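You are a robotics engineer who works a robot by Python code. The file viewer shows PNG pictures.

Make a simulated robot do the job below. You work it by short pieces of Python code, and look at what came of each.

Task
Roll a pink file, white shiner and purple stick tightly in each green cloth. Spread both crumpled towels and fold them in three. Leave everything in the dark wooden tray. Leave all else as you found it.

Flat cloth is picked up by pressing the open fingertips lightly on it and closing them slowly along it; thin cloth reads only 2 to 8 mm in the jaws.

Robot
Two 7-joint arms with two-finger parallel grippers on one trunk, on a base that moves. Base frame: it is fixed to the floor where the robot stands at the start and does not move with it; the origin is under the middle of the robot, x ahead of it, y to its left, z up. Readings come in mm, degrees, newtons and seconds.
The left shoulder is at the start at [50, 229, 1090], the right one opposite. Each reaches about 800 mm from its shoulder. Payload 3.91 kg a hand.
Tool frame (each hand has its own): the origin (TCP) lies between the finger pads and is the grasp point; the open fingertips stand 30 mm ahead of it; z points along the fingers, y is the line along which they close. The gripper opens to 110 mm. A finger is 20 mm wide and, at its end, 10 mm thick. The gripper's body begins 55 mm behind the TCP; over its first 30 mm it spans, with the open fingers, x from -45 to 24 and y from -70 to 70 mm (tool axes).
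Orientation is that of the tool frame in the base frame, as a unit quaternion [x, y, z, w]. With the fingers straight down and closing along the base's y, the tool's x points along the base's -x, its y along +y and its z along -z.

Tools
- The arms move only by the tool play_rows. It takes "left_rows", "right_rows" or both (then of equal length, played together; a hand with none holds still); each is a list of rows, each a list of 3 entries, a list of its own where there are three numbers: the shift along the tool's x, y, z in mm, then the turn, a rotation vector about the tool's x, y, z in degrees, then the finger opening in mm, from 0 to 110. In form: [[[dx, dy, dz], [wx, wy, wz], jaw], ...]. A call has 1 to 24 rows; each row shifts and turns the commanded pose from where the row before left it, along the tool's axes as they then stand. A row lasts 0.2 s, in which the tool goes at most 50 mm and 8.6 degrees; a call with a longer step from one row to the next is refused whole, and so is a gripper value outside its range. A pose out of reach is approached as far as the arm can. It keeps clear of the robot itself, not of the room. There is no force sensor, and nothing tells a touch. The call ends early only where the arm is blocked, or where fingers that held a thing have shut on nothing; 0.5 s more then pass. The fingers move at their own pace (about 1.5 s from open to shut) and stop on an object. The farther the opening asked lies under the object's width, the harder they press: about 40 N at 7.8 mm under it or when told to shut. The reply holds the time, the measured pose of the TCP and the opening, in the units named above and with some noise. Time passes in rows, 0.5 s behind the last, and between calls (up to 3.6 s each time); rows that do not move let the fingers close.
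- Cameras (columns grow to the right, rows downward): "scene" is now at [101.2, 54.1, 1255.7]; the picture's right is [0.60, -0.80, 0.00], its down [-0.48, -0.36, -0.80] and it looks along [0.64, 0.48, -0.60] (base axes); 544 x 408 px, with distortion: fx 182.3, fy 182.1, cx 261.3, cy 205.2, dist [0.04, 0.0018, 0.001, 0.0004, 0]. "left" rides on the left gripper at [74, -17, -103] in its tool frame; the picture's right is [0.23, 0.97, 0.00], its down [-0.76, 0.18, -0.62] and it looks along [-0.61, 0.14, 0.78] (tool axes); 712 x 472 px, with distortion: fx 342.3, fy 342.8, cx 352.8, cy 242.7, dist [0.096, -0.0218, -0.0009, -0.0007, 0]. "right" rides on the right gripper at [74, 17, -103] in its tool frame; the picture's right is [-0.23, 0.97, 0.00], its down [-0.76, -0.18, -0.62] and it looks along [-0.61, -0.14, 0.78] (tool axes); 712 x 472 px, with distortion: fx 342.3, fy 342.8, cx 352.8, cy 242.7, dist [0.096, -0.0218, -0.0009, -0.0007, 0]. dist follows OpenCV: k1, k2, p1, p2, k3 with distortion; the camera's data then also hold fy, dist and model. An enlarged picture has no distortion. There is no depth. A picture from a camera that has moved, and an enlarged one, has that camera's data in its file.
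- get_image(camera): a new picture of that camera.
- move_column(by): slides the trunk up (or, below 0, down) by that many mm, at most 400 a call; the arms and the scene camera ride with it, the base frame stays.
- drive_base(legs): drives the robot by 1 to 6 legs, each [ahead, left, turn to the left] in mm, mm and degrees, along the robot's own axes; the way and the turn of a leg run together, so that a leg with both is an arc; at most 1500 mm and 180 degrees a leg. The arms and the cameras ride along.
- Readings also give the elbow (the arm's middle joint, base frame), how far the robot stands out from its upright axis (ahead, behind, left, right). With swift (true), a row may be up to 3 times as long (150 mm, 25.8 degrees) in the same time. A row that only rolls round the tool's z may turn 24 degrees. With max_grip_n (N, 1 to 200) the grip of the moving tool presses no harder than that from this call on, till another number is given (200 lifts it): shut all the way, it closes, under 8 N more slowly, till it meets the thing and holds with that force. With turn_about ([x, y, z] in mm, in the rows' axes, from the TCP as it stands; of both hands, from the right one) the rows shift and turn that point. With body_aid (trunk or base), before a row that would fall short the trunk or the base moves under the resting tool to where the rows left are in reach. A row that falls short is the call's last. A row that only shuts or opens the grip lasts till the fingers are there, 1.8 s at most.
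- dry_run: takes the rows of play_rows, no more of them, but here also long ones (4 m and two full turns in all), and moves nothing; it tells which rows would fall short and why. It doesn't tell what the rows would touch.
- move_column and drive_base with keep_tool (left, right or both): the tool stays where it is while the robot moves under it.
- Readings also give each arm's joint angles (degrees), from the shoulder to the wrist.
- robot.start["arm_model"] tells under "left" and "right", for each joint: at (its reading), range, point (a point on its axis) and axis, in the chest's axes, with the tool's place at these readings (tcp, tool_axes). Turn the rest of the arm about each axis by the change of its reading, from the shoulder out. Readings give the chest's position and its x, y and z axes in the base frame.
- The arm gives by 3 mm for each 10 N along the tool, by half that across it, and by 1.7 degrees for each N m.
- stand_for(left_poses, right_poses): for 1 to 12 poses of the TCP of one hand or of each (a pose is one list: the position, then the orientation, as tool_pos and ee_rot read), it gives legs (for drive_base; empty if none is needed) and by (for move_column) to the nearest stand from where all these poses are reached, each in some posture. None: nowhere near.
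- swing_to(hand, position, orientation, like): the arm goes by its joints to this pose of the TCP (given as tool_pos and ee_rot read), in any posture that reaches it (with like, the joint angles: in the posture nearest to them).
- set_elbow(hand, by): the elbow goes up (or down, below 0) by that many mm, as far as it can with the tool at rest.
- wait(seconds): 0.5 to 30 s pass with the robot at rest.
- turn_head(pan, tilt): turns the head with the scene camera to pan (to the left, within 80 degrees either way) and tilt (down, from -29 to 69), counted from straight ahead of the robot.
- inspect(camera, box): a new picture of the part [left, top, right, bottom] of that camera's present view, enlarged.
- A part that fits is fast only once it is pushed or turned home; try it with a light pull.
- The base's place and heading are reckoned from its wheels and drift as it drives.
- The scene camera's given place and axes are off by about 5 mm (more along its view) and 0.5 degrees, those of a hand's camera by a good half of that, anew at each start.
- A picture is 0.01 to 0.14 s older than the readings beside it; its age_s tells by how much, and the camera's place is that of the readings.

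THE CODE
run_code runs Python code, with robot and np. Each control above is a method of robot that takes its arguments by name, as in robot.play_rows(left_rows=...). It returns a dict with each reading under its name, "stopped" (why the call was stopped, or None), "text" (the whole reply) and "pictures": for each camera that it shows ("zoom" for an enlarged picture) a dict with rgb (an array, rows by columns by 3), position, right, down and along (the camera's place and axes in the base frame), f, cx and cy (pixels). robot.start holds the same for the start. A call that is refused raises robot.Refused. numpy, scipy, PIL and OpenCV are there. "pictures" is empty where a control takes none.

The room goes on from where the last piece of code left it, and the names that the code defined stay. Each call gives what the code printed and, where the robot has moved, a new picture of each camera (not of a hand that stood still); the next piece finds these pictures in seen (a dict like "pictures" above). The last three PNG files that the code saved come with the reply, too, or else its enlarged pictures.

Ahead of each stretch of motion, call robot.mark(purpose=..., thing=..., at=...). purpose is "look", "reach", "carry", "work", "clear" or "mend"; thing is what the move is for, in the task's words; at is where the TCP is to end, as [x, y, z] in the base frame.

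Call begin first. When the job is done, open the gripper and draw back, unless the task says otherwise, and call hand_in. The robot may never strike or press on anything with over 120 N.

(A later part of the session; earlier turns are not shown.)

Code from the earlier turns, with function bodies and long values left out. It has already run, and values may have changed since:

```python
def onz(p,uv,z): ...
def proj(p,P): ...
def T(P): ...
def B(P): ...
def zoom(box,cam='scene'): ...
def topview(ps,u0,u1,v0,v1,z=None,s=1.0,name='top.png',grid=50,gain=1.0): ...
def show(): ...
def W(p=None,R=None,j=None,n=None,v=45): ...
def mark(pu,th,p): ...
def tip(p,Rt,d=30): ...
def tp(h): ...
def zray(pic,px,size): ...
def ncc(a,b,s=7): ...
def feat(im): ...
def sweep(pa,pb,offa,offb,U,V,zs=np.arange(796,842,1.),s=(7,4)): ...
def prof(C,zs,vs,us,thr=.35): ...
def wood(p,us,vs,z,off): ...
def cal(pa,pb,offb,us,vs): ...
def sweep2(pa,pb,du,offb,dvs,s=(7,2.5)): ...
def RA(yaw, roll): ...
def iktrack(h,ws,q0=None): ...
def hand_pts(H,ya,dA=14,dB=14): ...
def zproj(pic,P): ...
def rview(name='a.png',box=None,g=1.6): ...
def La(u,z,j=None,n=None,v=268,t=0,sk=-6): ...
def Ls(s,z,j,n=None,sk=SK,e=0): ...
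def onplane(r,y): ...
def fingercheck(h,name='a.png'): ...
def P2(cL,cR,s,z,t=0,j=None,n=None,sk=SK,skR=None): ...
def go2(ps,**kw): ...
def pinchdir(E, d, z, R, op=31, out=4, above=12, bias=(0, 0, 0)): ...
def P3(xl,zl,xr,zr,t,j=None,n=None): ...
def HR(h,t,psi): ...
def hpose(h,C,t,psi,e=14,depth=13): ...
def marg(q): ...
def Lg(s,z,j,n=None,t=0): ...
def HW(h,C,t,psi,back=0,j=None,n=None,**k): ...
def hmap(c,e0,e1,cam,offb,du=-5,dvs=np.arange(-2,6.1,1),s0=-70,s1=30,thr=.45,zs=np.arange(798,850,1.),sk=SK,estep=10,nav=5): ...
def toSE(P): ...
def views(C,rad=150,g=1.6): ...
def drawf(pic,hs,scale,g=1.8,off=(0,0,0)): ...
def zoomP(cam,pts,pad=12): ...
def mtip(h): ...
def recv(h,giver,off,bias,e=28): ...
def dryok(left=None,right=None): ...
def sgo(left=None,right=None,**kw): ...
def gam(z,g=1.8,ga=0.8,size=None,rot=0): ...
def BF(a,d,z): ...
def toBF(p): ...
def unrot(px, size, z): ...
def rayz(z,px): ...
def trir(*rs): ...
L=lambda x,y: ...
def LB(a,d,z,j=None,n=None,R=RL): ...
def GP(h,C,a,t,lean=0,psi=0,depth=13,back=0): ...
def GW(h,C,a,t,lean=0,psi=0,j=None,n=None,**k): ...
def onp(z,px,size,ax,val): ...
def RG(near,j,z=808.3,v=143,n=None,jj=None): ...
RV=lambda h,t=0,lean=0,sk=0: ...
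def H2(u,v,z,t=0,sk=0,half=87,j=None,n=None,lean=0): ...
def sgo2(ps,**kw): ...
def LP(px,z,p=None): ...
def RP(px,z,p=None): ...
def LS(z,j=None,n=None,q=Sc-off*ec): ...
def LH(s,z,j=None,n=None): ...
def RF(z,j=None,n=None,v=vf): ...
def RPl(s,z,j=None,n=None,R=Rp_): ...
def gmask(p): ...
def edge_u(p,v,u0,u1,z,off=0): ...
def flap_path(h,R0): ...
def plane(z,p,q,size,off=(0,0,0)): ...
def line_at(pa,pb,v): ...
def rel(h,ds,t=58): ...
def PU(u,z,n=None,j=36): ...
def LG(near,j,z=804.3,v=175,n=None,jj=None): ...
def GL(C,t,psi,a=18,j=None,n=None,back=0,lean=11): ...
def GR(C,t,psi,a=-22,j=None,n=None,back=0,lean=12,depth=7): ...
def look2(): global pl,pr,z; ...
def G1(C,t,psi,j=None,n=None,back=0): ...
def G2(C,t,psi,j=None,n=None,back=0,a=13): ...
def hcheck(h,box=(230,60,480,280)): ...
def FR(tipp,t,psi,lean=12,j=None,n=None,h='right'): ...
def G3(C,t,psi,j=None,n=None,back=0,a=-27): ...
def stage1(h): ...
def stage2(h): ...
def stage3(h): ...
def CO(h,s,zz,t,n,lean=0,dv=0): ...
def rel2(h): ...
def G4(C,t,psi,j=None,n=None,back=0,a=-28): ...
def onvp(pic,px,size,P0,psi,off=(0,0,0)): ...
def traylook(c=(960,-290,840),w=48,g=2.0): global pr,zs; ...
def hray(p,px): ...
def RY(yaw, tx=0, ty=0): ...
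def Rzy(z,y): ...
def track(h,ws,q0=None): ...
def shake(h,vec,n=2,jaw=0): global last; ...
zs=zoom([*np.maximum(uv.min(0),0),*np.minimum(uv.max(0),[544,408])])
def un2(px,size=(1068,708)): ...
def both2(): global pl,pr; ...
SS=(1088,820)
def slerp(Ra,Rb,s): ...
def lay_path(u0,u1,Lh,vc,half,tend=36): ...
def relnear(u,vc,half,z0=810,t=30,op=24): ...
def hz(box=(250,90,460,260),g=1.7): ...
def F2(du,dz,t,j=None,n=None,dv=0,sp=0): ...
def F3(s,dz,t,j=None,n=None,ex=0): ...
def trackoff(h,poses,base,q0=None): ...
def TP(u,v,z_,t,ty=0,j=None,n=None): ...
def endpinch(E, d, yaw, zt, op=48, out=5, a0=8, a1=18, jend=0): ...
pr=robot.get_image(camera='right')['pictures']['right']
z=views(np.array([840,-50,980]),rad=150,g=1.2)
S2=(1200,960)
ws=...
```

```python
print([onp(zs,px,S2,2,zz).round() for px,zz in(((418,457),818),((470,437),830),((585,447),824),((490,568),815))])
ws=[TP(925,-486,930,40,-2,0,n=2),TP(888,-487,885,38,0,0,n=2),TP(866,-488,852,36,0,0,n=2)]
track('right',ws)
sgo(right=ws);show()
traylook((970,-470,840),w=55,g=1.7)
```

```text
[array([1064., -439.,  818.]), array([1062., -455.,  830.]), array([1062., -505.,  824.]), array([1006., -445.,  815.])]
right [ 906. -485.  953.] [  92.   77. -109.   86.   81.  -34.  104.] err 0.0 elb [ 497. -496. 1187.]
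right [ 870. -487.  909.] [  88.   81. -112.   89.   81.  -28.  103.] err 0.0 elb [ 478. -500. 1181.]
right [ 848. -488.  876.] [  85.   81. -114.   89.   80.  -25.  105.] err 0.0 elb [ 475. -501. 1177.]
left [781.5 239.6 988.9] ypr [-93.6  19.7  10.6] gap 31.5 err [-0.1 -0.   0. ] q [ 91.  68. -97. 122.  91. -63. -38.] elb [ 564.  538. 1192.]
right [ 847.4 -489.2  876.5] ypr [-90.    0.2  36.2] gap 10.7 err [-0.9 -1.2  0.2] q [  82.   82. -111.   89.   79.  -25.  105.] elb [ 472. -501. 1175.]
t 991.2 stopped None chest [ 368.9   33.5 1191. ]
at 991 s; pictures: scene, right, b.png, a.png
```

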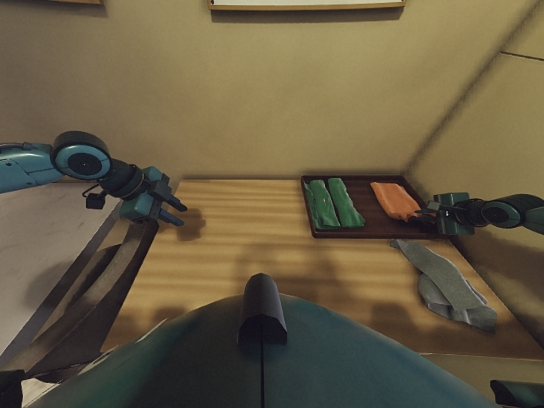

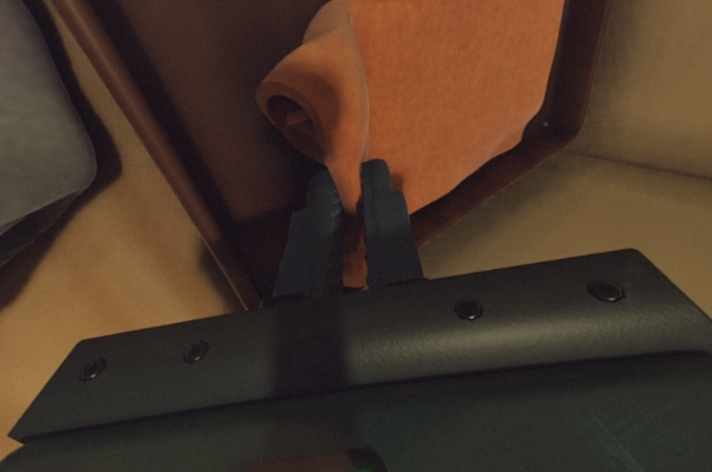

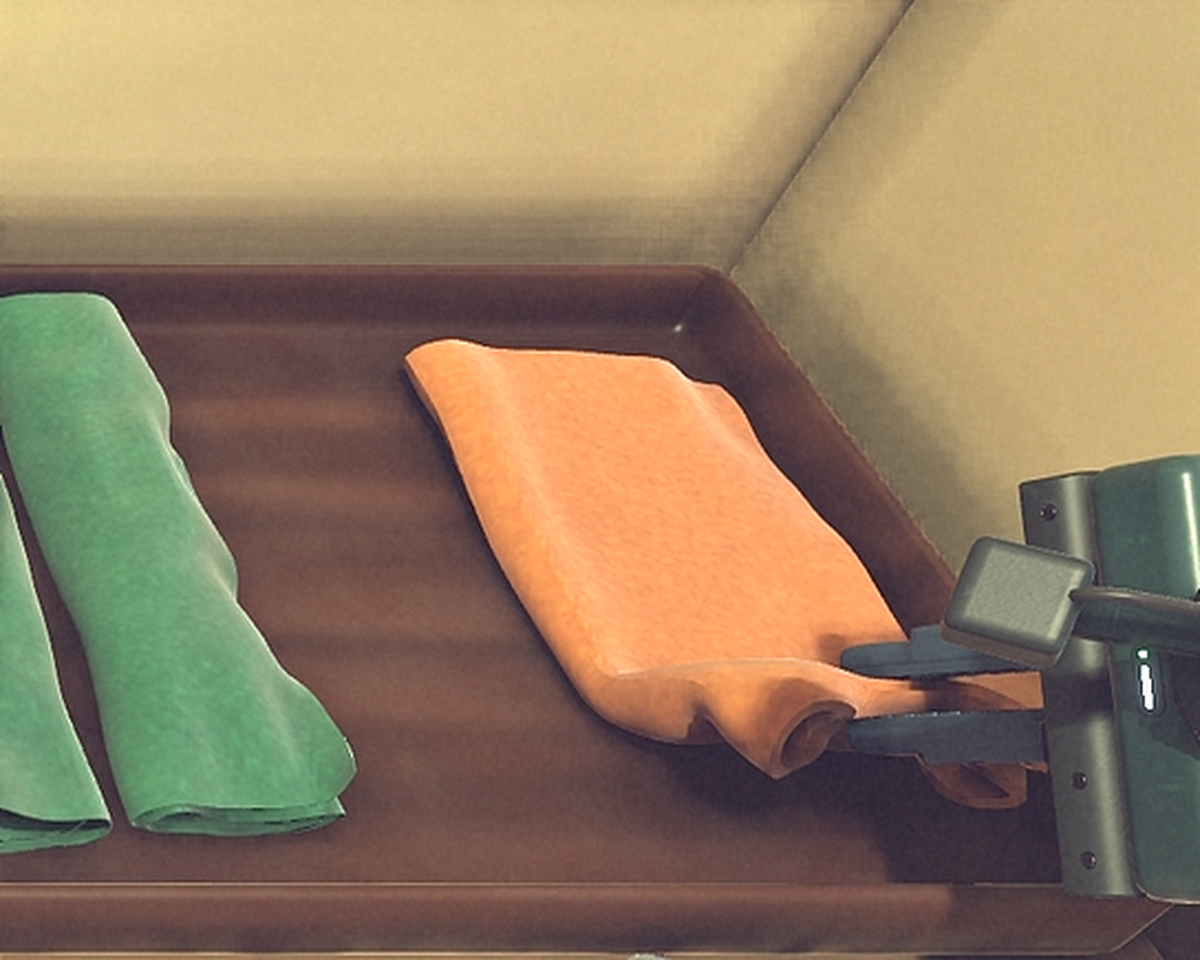

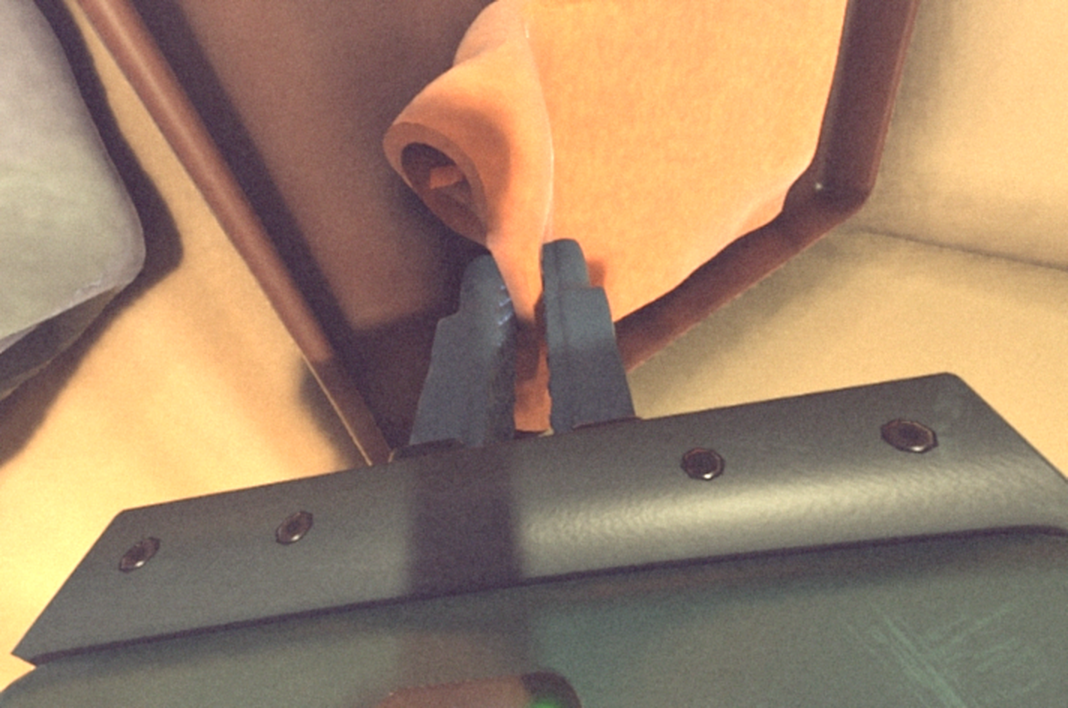

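```python
ws=[TP(868,-488,838,34,0,0,n=2),TP(870,-488,826,32,0,0,n=2),TP(872,-488,829,30,0,22,n=1),TP(873,-488,833,28,0,38,n=2),TP(866,-488,845,25,0,42,n=2),TP(850,-480,885,18,-3,42,n=2)]
track('right',ws)
mark('clear','orange towel',[850,-480,885])
sgo(right=ws);show()
traylook((970,-470,840),w=55,g=1.7)
```

```text
right [ 851. -488.  863.] [  81.   79. -111.   86.   82.  -26.  103.] err 0.0 elb [ 485. -498. 1172.]
right [ 854. -488.  851.] [  80.   77. -112.   84.   84.  -27.  101.] err 0.0 elb [ 496. -495. 1168.]
right [ 857. -488.  855.] [  81.   76. -111.   83.   86.  -30.  100.] err 0.0 elb [ 501. -494. 1169.]
right [ 859. -488.  859.] [  82.   75. -111.   82.   88.  -34.   99.] err 0.0 elb [ 505. -493. 1170.]
right [ 853. -488.  872.] [  84.   76. -110.   83.   88.  -39.   98.] err 0.0 elb [ 502. -494. 1175.]
right [ 841. -479.  913.] [  91.   77. -109.   88.   84.  -55.  102.] err 0.0 elb [ 497. -496. 1186.]
left [781.5 239.7 988.8] ypr [-93.6  19.7  10.6] gap 31.5 err [-0.1  0.1 -0.1] q [ 91.  68. -97. 122.  91. -63. -38.] elb [ 564.  538. 1192.]
right [ 840.4 -479.1  913.4] ypr [-90.    2.9  18.2] gap 41.6 err [-0.3 -0.6 -0.1] q [  93.   77. -111.   88.   84.  -54.  102.] elb [ 498. -496. 1189.]
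t 994.4 stopped None chest [ 369.2   33.3 1191.7]
at 994 s; pictures: scene, right, b.png, a.png
```

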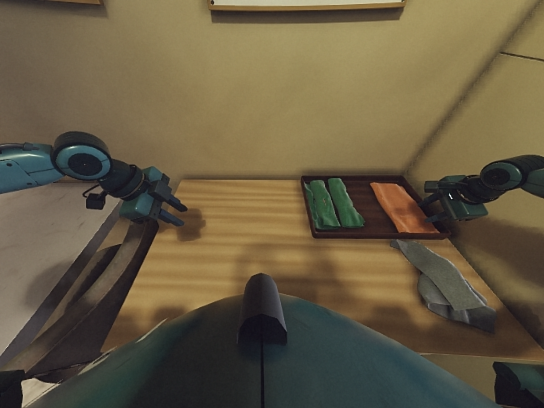

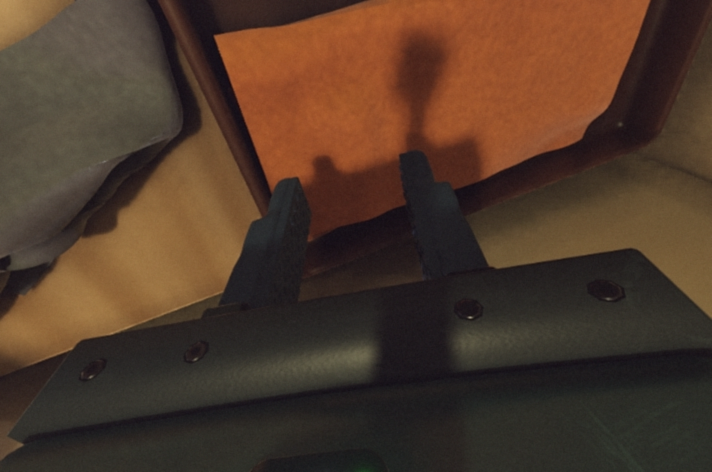

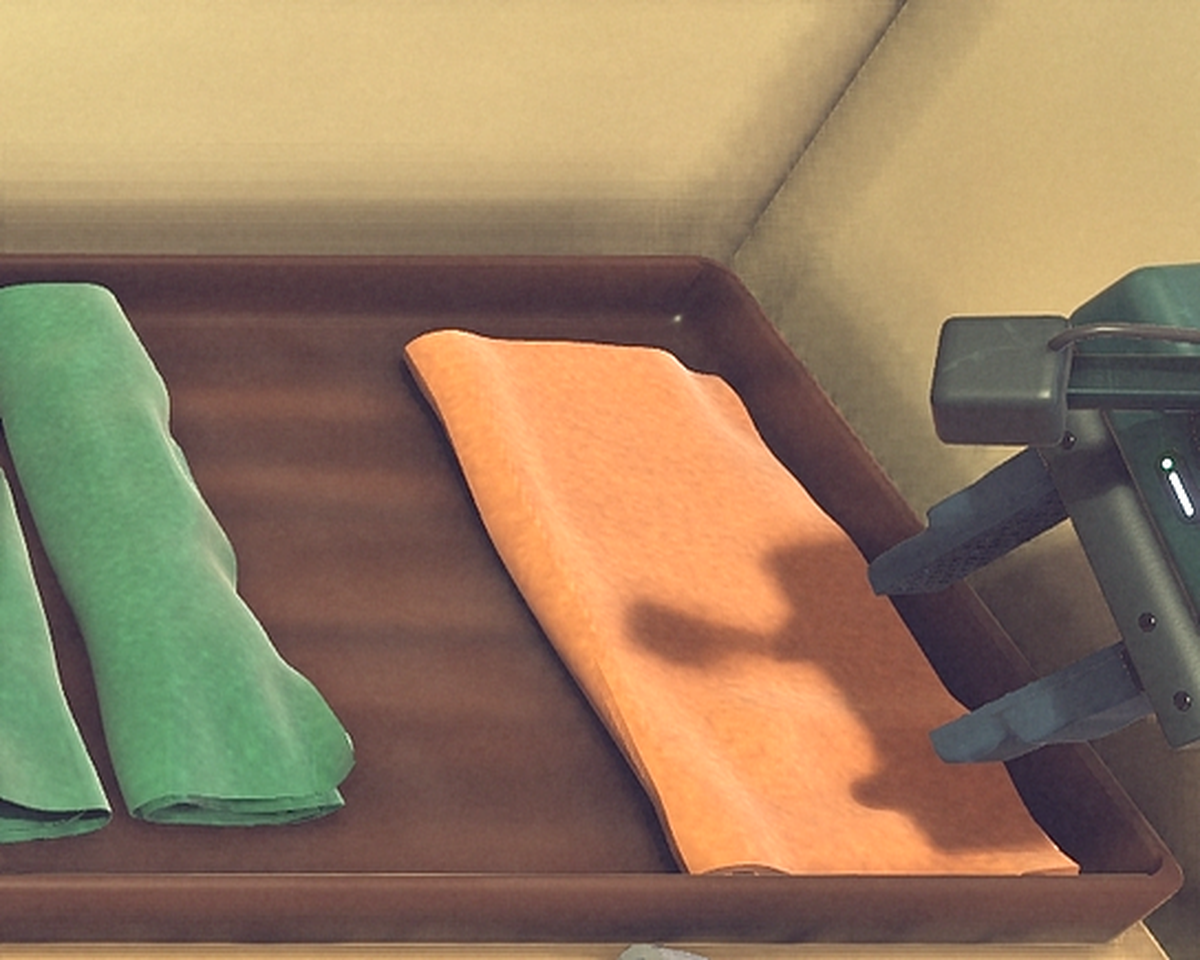

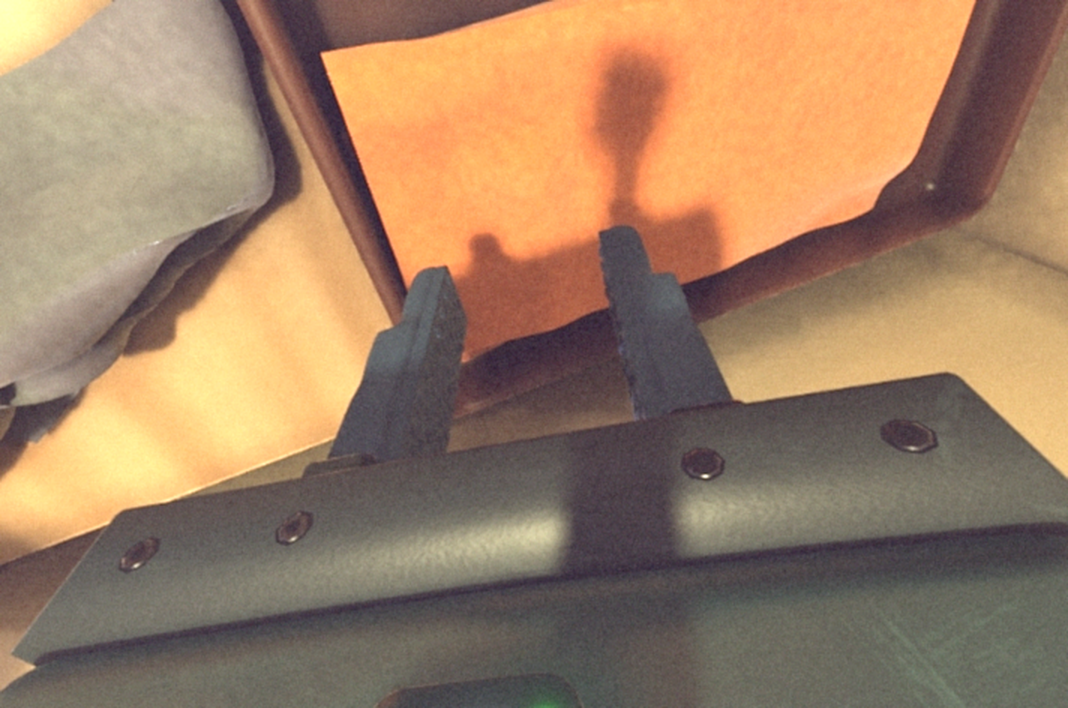

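```python
ps=robot.get_image(camera='scene')['pictures']['scene'];q=proj(ps,[B((960,-360,830))])[0]
zs=zoom([q[0]-80,q[1]-55,q[0]+80,q[1]+55])
im=topview([zs],790,1130,-600,-120,z=822,s=2.6,name='a.png',grid=20,gain=1.7)
q=proj(ps,[B((900,-245,830))])[0];z2=zoom([q[0]-42,q[1]-40,q[0]+42,q[1]+23]);gam(z2,2.0,0.8,size=(1200,900)).save('b.png')
```

```text
at 994 s; pictures: a.png, b.png
```

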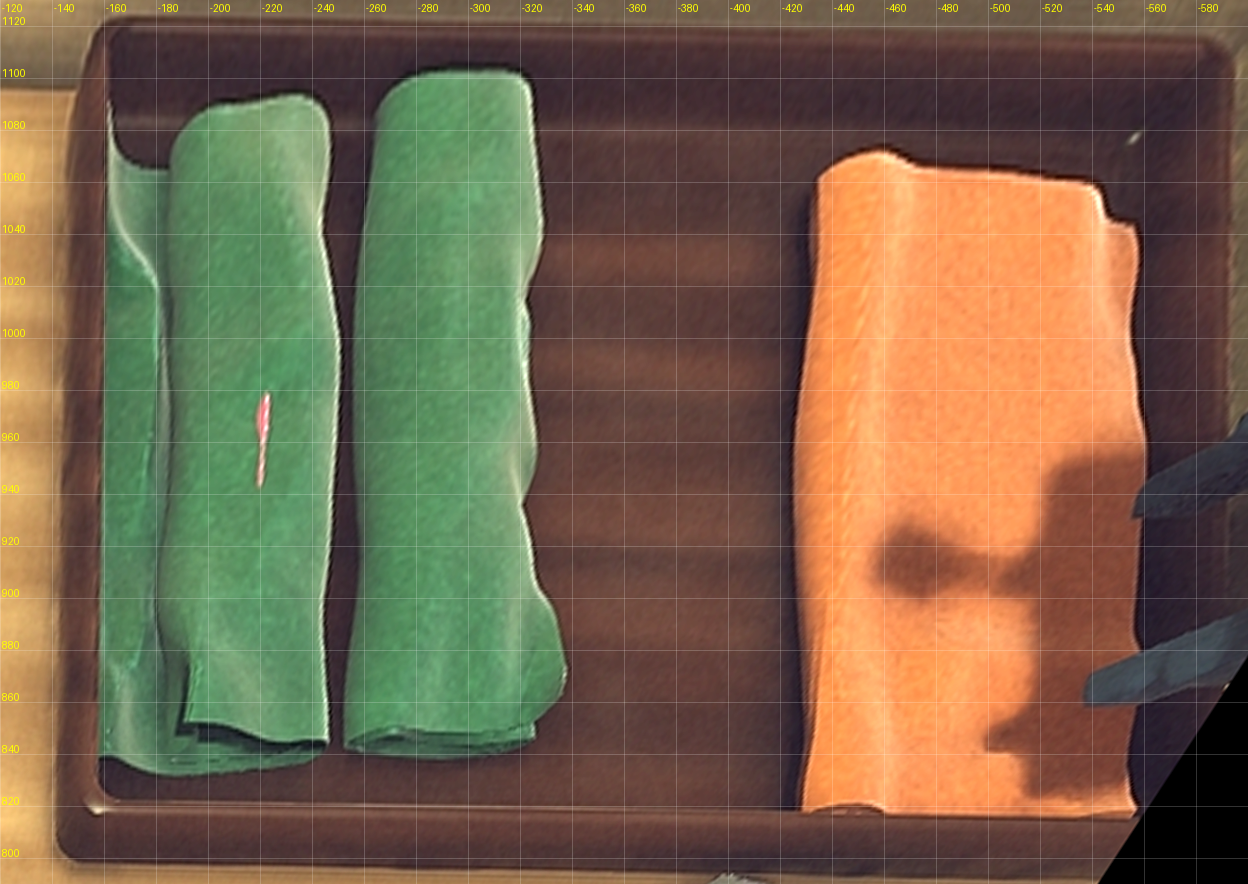

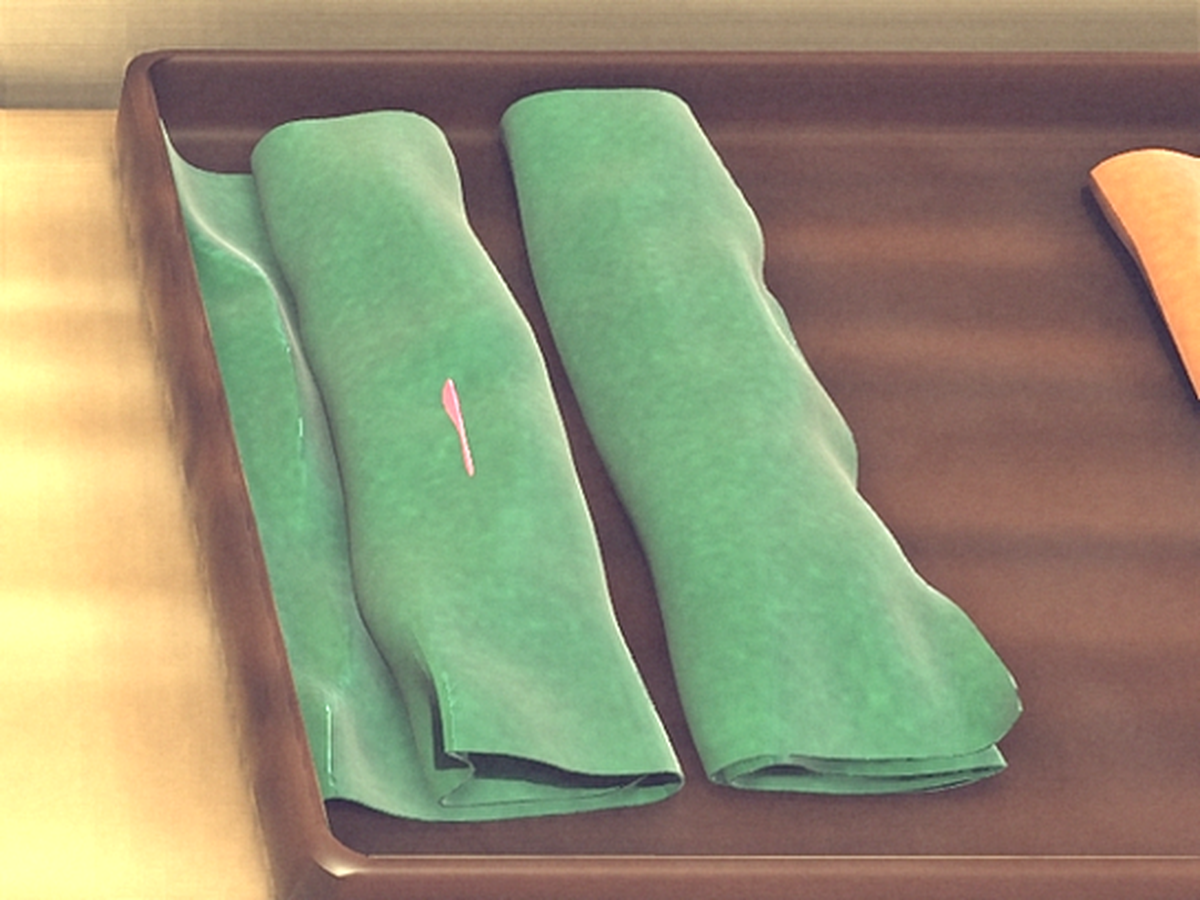

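```python
q=proj(ps,[B((675,-470,820))])[0];zg=zoom([q[0]-72,q[1]-58,q[0]+72,q[1]+50]);gam(zg,1.7,0.8,size=(1200,900)).save('b.png')
im=topview([zg],520,830,-600,-340,z=820,s=3,name='a.png',grid=20,gain=1.7)
```

```text
at 994 s; pictures: b.png, a.png
```

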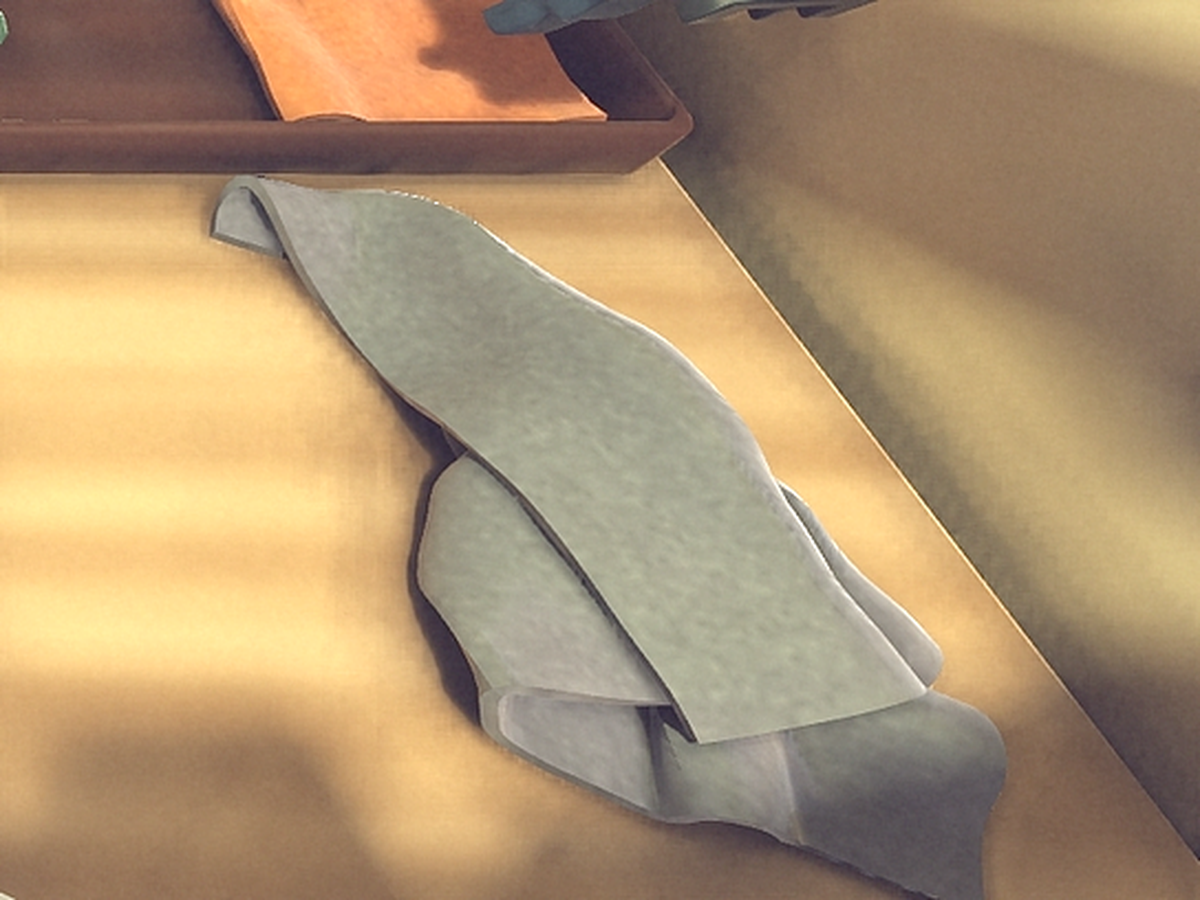

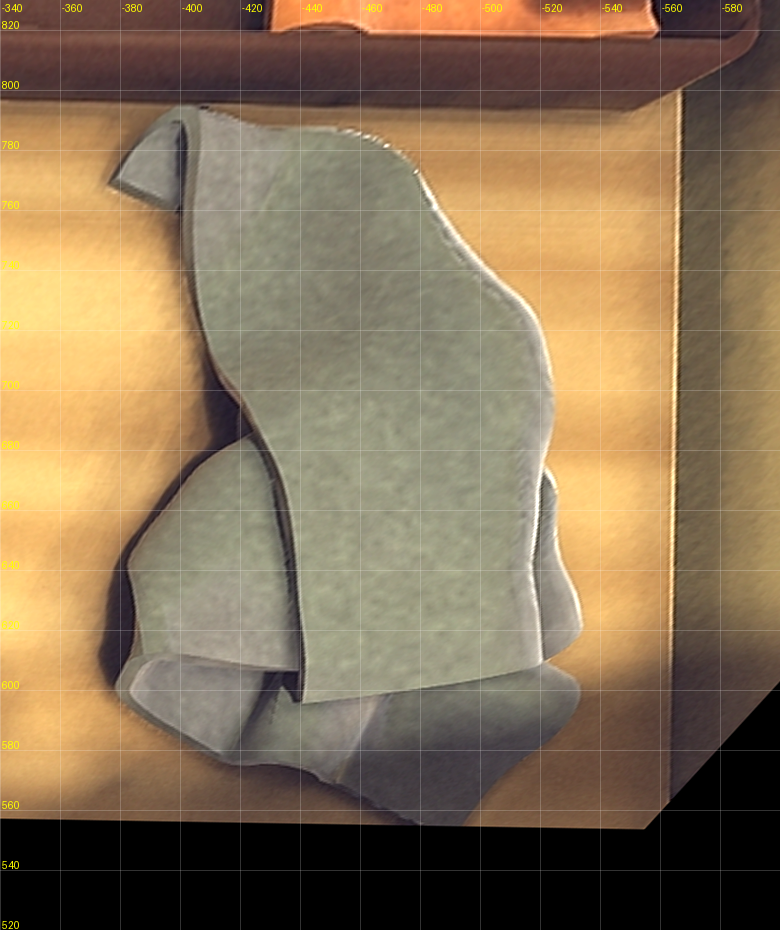

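```python
Rg=RY(0,0,-55);Rm=RY(-45,8,-25)
ws=[W(tip(np.array([730,-430,915.]),Rm),Rm,34),W(tip(np.array([606,-372,868.]),Rg),Rg,30)]
track('right',ws)
mark('reach','grey towel',[606,-372,868])
sgo(right=ws);show()
pr=robot.get_image(camera='right')['pictures']['right'];gam(pr,1.9,0.75,size=(1424,944)).save('a.png')
ps=robot.get_image(camera='scene')['pictures']['scene'];q=proj(ps,[B((600,-420,830))])[0];zg=zoom([q[0]-46,q[1]-34,q[0]+46,q[1]+34]);gam(zg,1.7,0.8,size=(1200,900)).save('b.png')
```

```text
right [ 726. -417.  942.] [  98.   84. -115.  123.   57.  -86.   86.] err 0.0 elb [ 461. -504. 1190.]
right [ 606. -347.  885.] [  83.   55. -134.  134.   49. -115.   91.] err 0.0 elb [ 598. -445. 1156.]
left [781.5 239.7 988.8] ypr [-93.6  19.7  10.6] gap 31.5 err [-0.1  0.1 -0.1] q [ 91.  68. -97. 122.  91. -63. -38.] elb [ 564.  538. 1192.]
right [ 604.8 -347.7  885. ] ypr [  0.3  -0.  -55.1] gap 31.2 err [-1.2 -0.3 -0.2] q [  83.   55. -135.  134.   49. -115.   92.] elb [ 598. -445. 1156.]
t 997.7 stopped None chest [ 369.    33.3 1191.6]
at 998 s; pictures: scene, right, a.png, b.png
```

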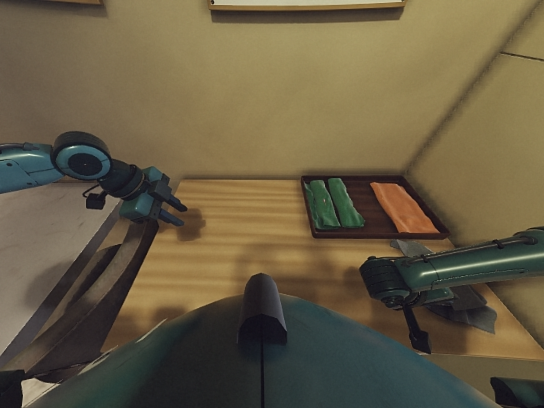

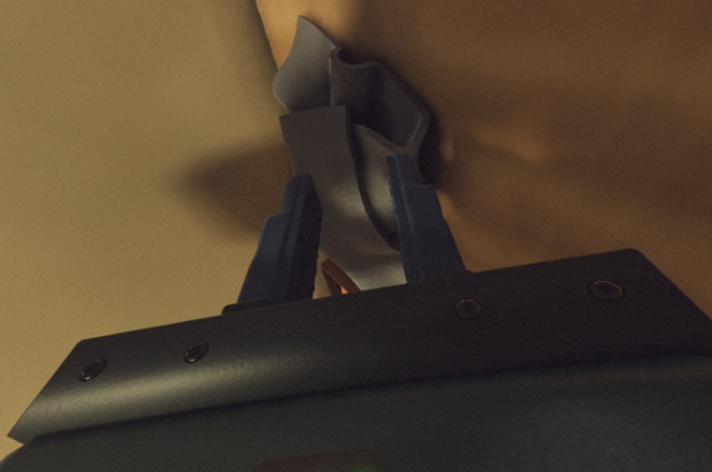

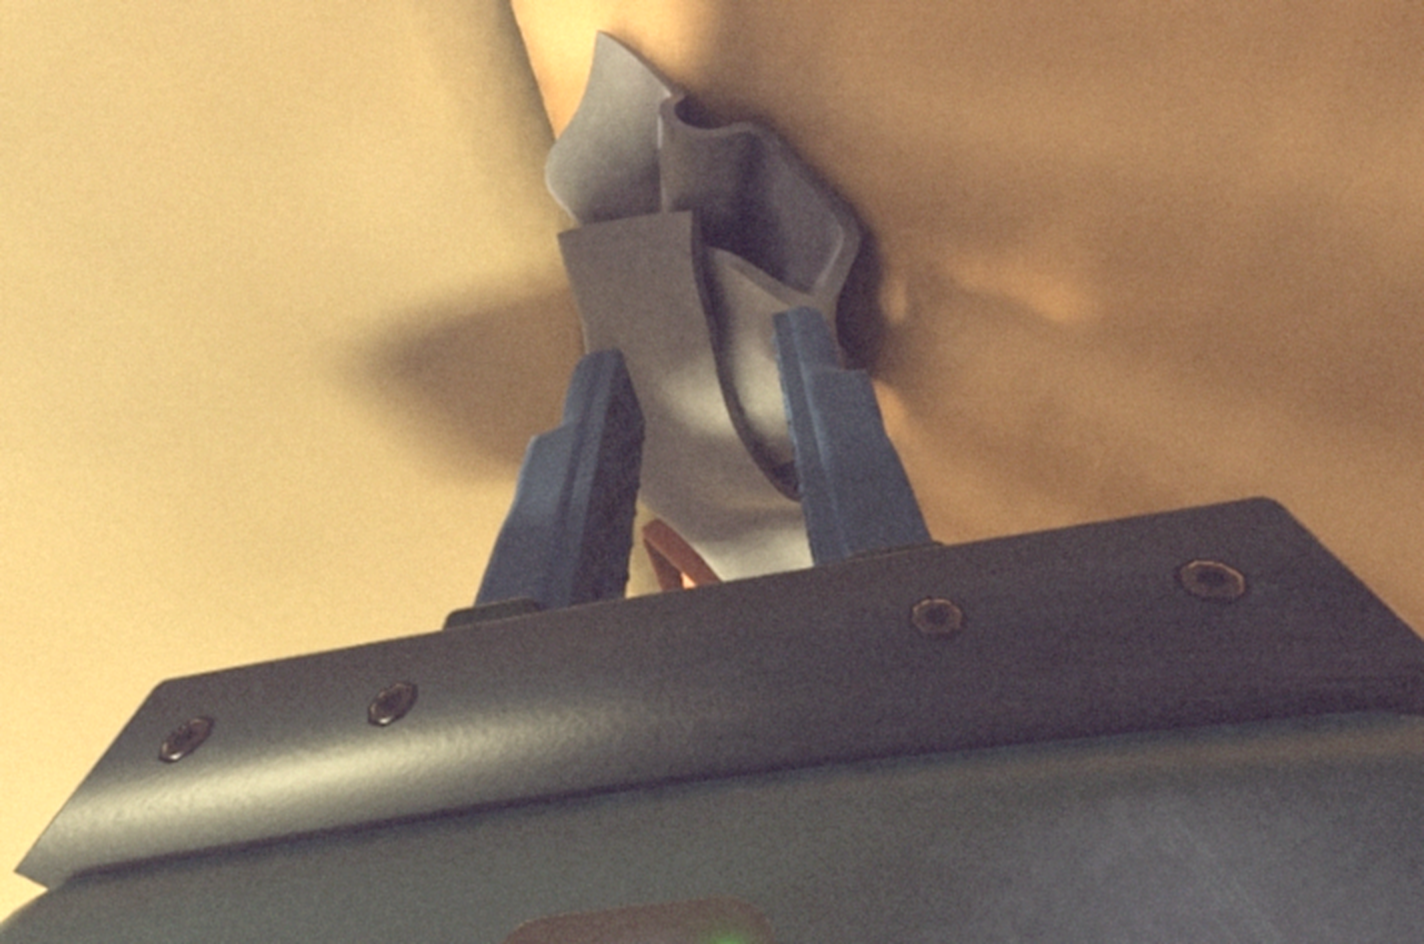

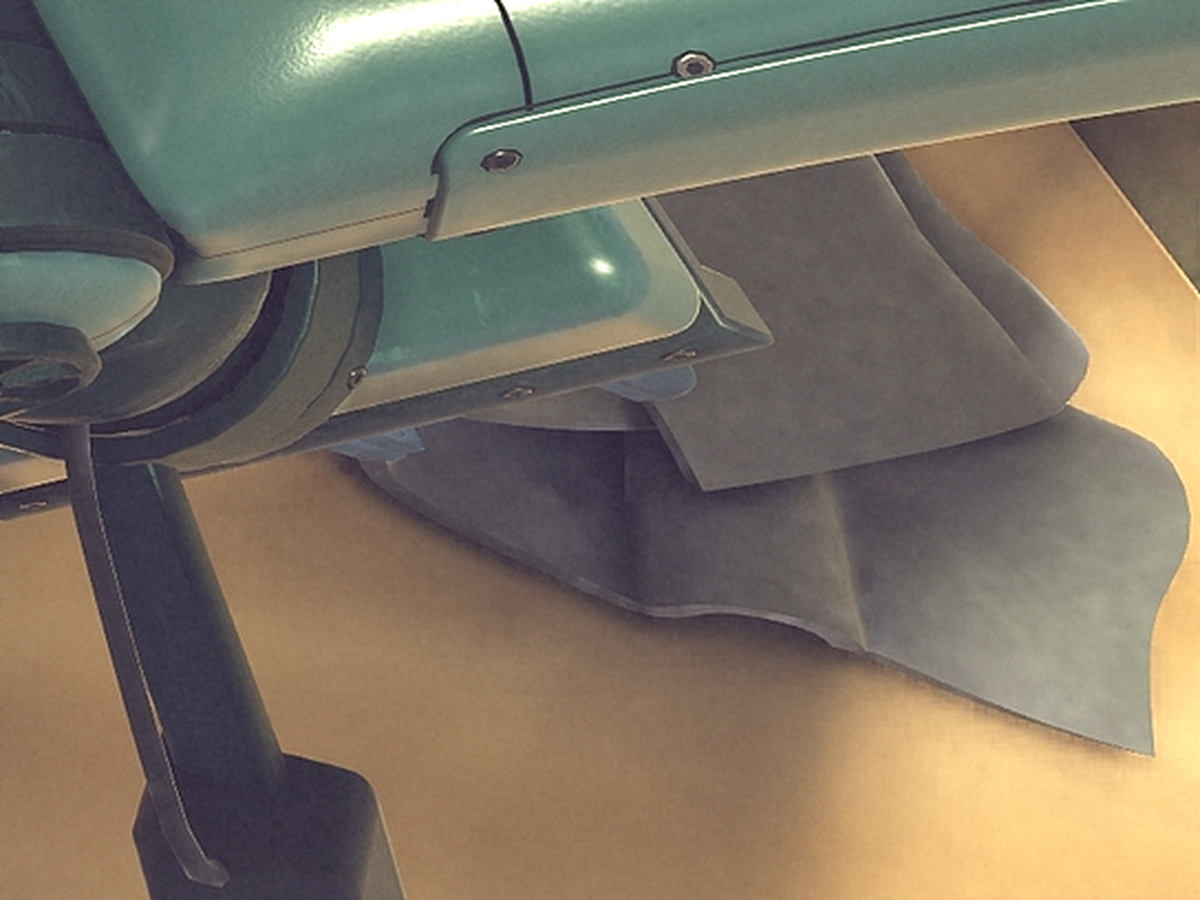

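```python
S3=(1200,900)
def tri2(a,b): return trir(hray(pr,(a[0]/2,a[1]/2)),zray(zg,b,S3))
for nm,a,b in(('A',(692,212),(703,490)),('mid edge',(712,248),(650,430)),('mid edge2',(760,270),(560,427)),('ridge top',(660,208),(825,475)),('ridge near',(678,97),(815,632)),('C',(600,32),(1153,755)),('fold',(559,235),(1062,408)),('valley',(750,127),(655,610))):
    P,e=tri2(a,b);print(nm,P.round(1),e)
zr=zoom([300,30,440,150],'right');gam(zr,2.6,0.75,size=(1424,950)).save('a.png')
```

```text
A [ 594.7 -438.8  822.7] [0.4, 0.4]
mid edge [ 606.6 -439.   818.7] [0.2, 0.2]
mid edge2 [ 609.8 -422.2  815.9] [2.8, 2.8]
ridge top [ 598.6 -468.1  817.6] [0.3, 0.3]
ridge near [ 571.6 -456.6  808.1] [2.5, 2.5]
C [ 554.  -511.5  800.2] [0.8, 0.8]
fold [ 601.9 -493.8  845.2] [0.6, 0.6]
valley [ 579.7 -437.7  797.9] [0.4, 0.4]
at 998 s; pictures: a.png
```

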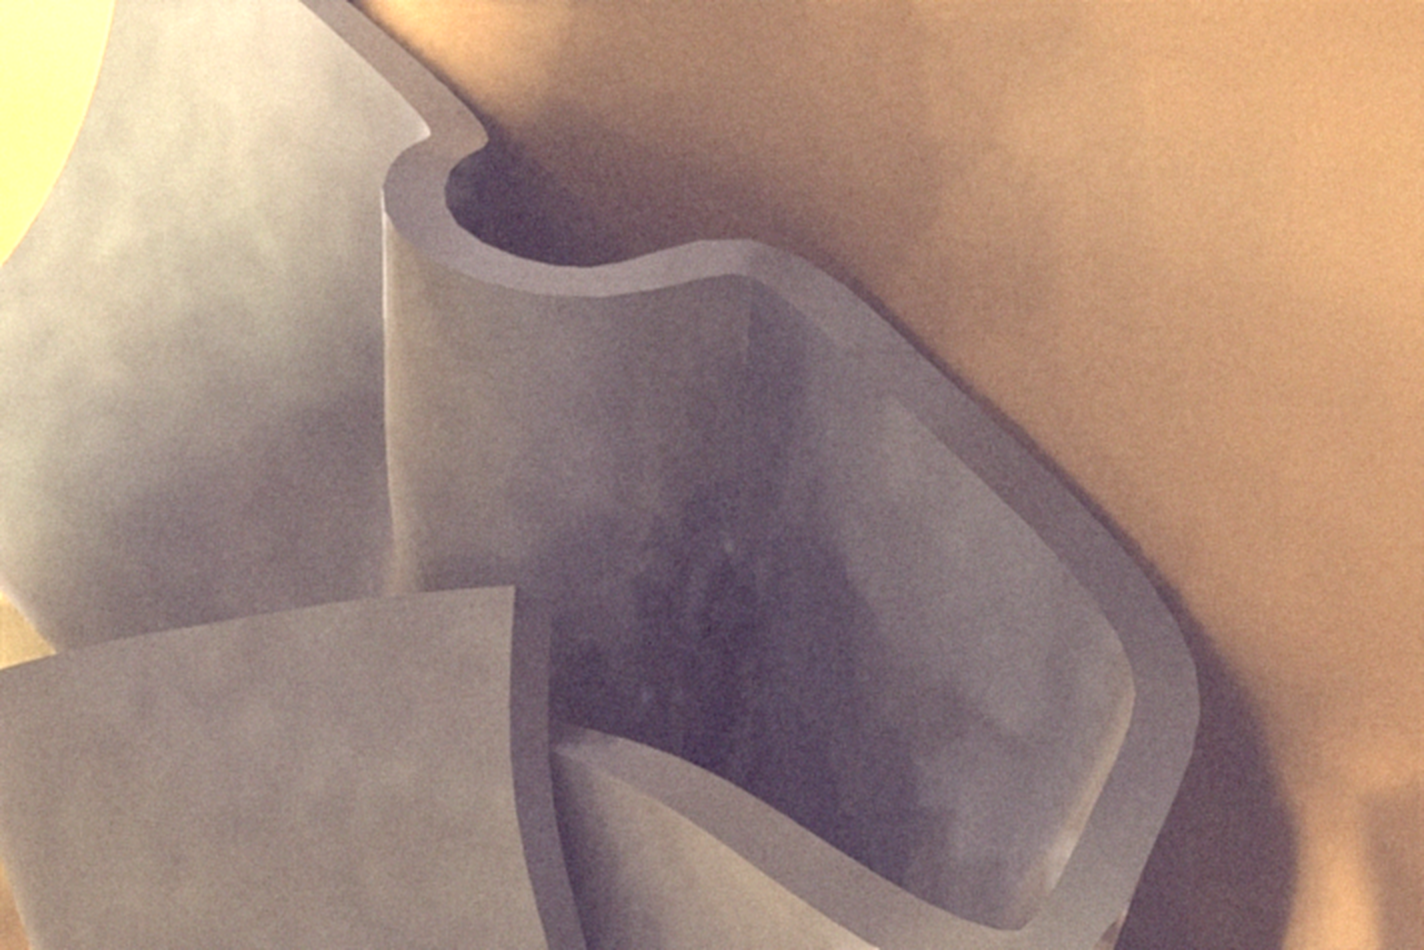

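```python
Rg=RY(0,0,-53);nup=np.array([0,-np.cos(np.radians(53)),np.sin(np.radians(53))])
def LT(u,v,z_,j,n=None,jj=None): return W(tip(np.array([u,v,z_])+nup*(j if jj is None else jj)/2,Rg),Rg,j,n=n)
ws=[LT(596,-420,830,30),LT(595,-438,815.5,30,2),LT(595,-451,808.5,30,2),LT(596,-455,820,30,1),LT(599,-459,830,30,1),LT(606,-462,834,30,2)]
track('right',ws)
mark('reach','grey towel',[606,-470,846])
sgo(right=ws,max_grip_n=18);show()
pr=robot.get_image(camera='right')['pictures']['right'];zr=zoom([240,70,480,260],'right');gam(zr,2.4,0.75,size=(1200,800)).save('a.png')
zg=zoom([q[0]-46,q[1]-34,q[0]+46,q[1]+34]);gam(zg,1.7,0.8,size=(1200,900)).save('b.png')
```

```text
right [ 596. -405.  860.] [  86.   66. -143.  131.   37. -105.   82.] err 0.0 elb [ 545. -478. 1168.]
right [ 595. -423.  846.] [  86.   68. -144.  128.   34. -102.   81.] err 0.0 elb [ 536. -482. 1166.]
right [ 595. -436.  839.] [  86.   69. -146.  126.   32.  -99.   79.] err 0.0 elb [ 529. -485. 1167.]
right [ 596. -440.  850.] [  89.   72. -146.  128.   32. -100.   76.] err 0.0 elb [ 516. -490. 1173.]
right [ 599. -444.  860.] [  91.   74. -146.  129.   31. -101.   74.] err 0.0 elb [ 505. -494. 1177.]
right [ 606. -447.  864.] [  92.   75. -145.  128.   32. -101.   72.] err 0.0 elb [ 503. -494. 1179.]
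left [781.5 239.7 988.8] ypr [-93.6  19.7  10.6] gap 31.5 err [-0.1  0.1 -0.1] q [ 91.  68. -97. 122.  91. -63. -38.] elb [ 564.  538. 1192.]
right [ 605.1 -447.6  864.2] ypr [ -0.    0.  -52.9] gap 31.2 err [-0.9 -0.5  0.2] q [  73.   80. -124.  128.   28. -103.   66.] elb [ 477. -499. 1160.]
t 1000.6 stopped None chest [ 369.    33.3 1191.4]
at 1001 s; pictures: scene, right, a.png, b.png
```

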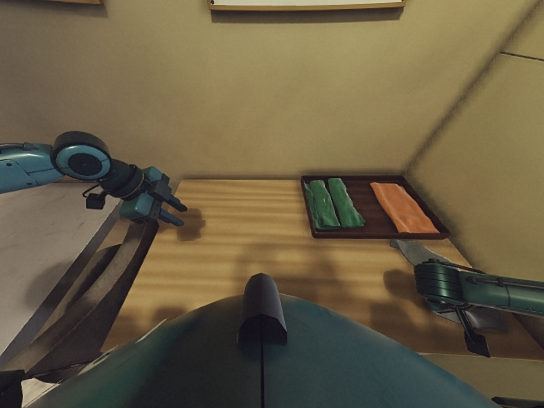

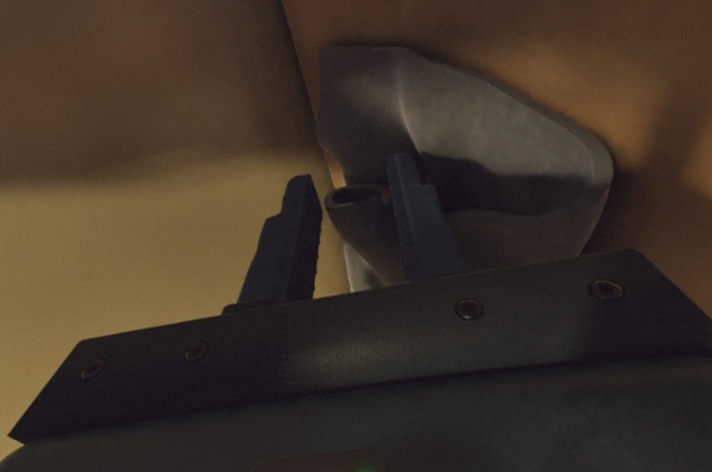

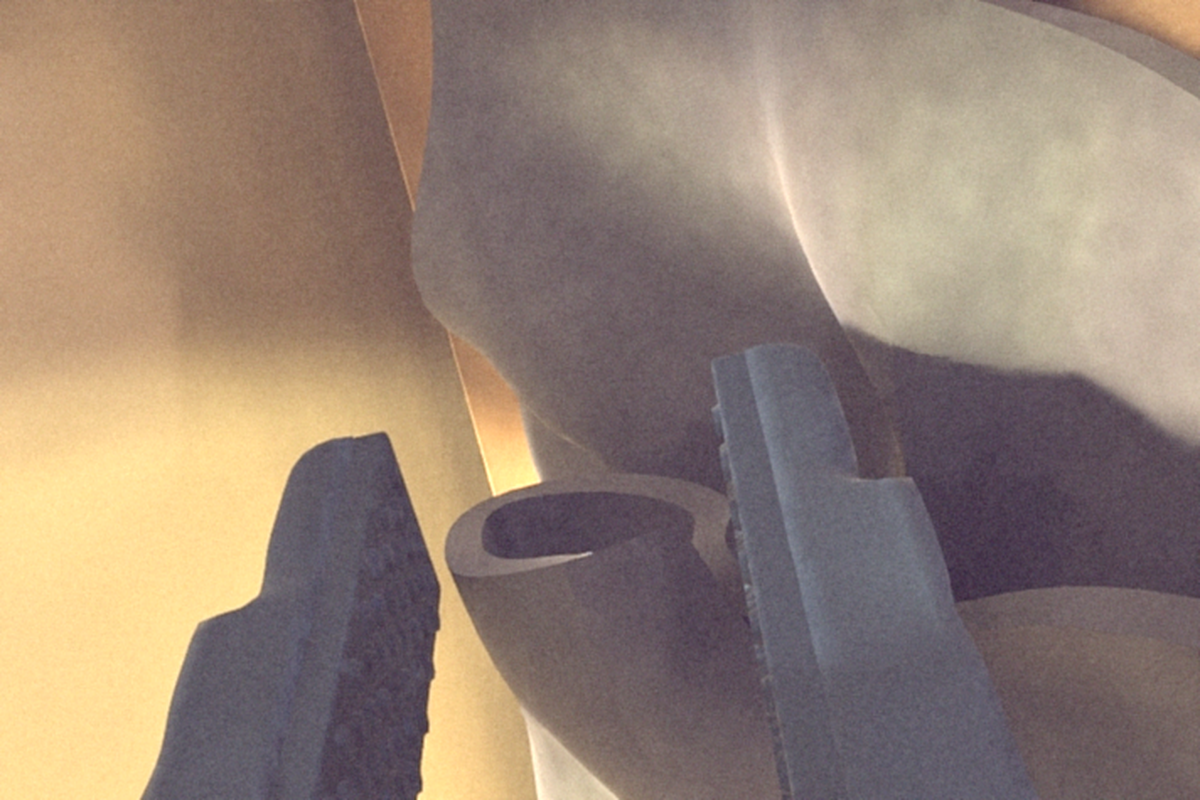

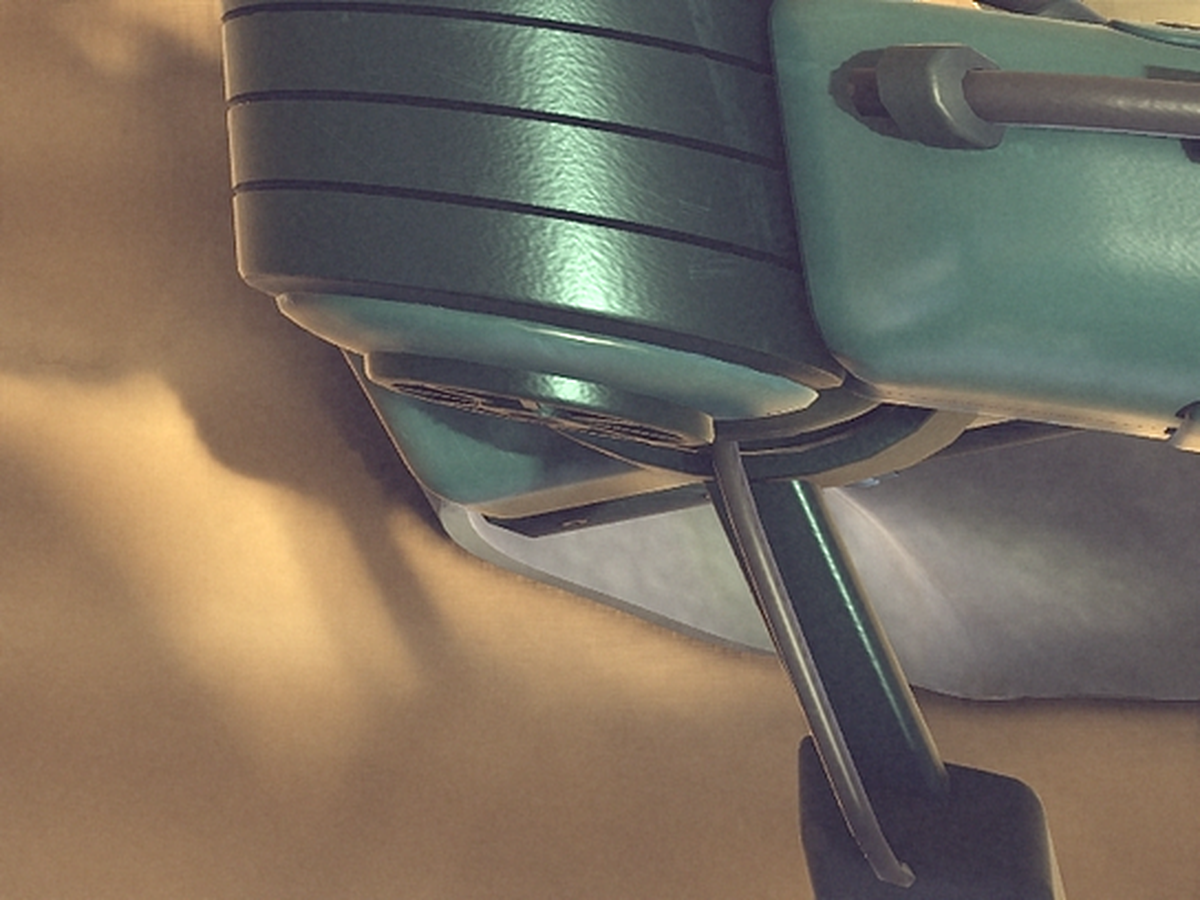

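```python
pr0=pr;zr0=zr
mark('mend','grey towel',[602,-450,862])
sgo(right=[LT(602,-441,850,34,2,30)]);show()
pr=robot.get_image(camera='right')['pictures']['right'];zr=zoom([240,50,480,240],'right');gam(zr,2.4,0.75,size=(1200,800)).save('a.png')
```

```text
left [781.5 239.7 988.8] ypr [-93.6  19.7  10.6] gap 31.5 err [-0.1  0.1 -0.1] q [ 91.  68. -97. 122.  91. -63. -38.] elb [ 564.  538. 1192.]
right [ 601.4 -426.7  879.9] ypr [ -0.    0.  -52.9] gap 34.1 err [-0.6 -0.7 -0.1] q [  74.   78. -122.  133.   30. -108.   68.] elb [ 483. -497. 1159.]
t 1001.6 stopped None chest [ 369.    33.3 1191.4]
at 1002 s; pictures: scene, right, a.png
```

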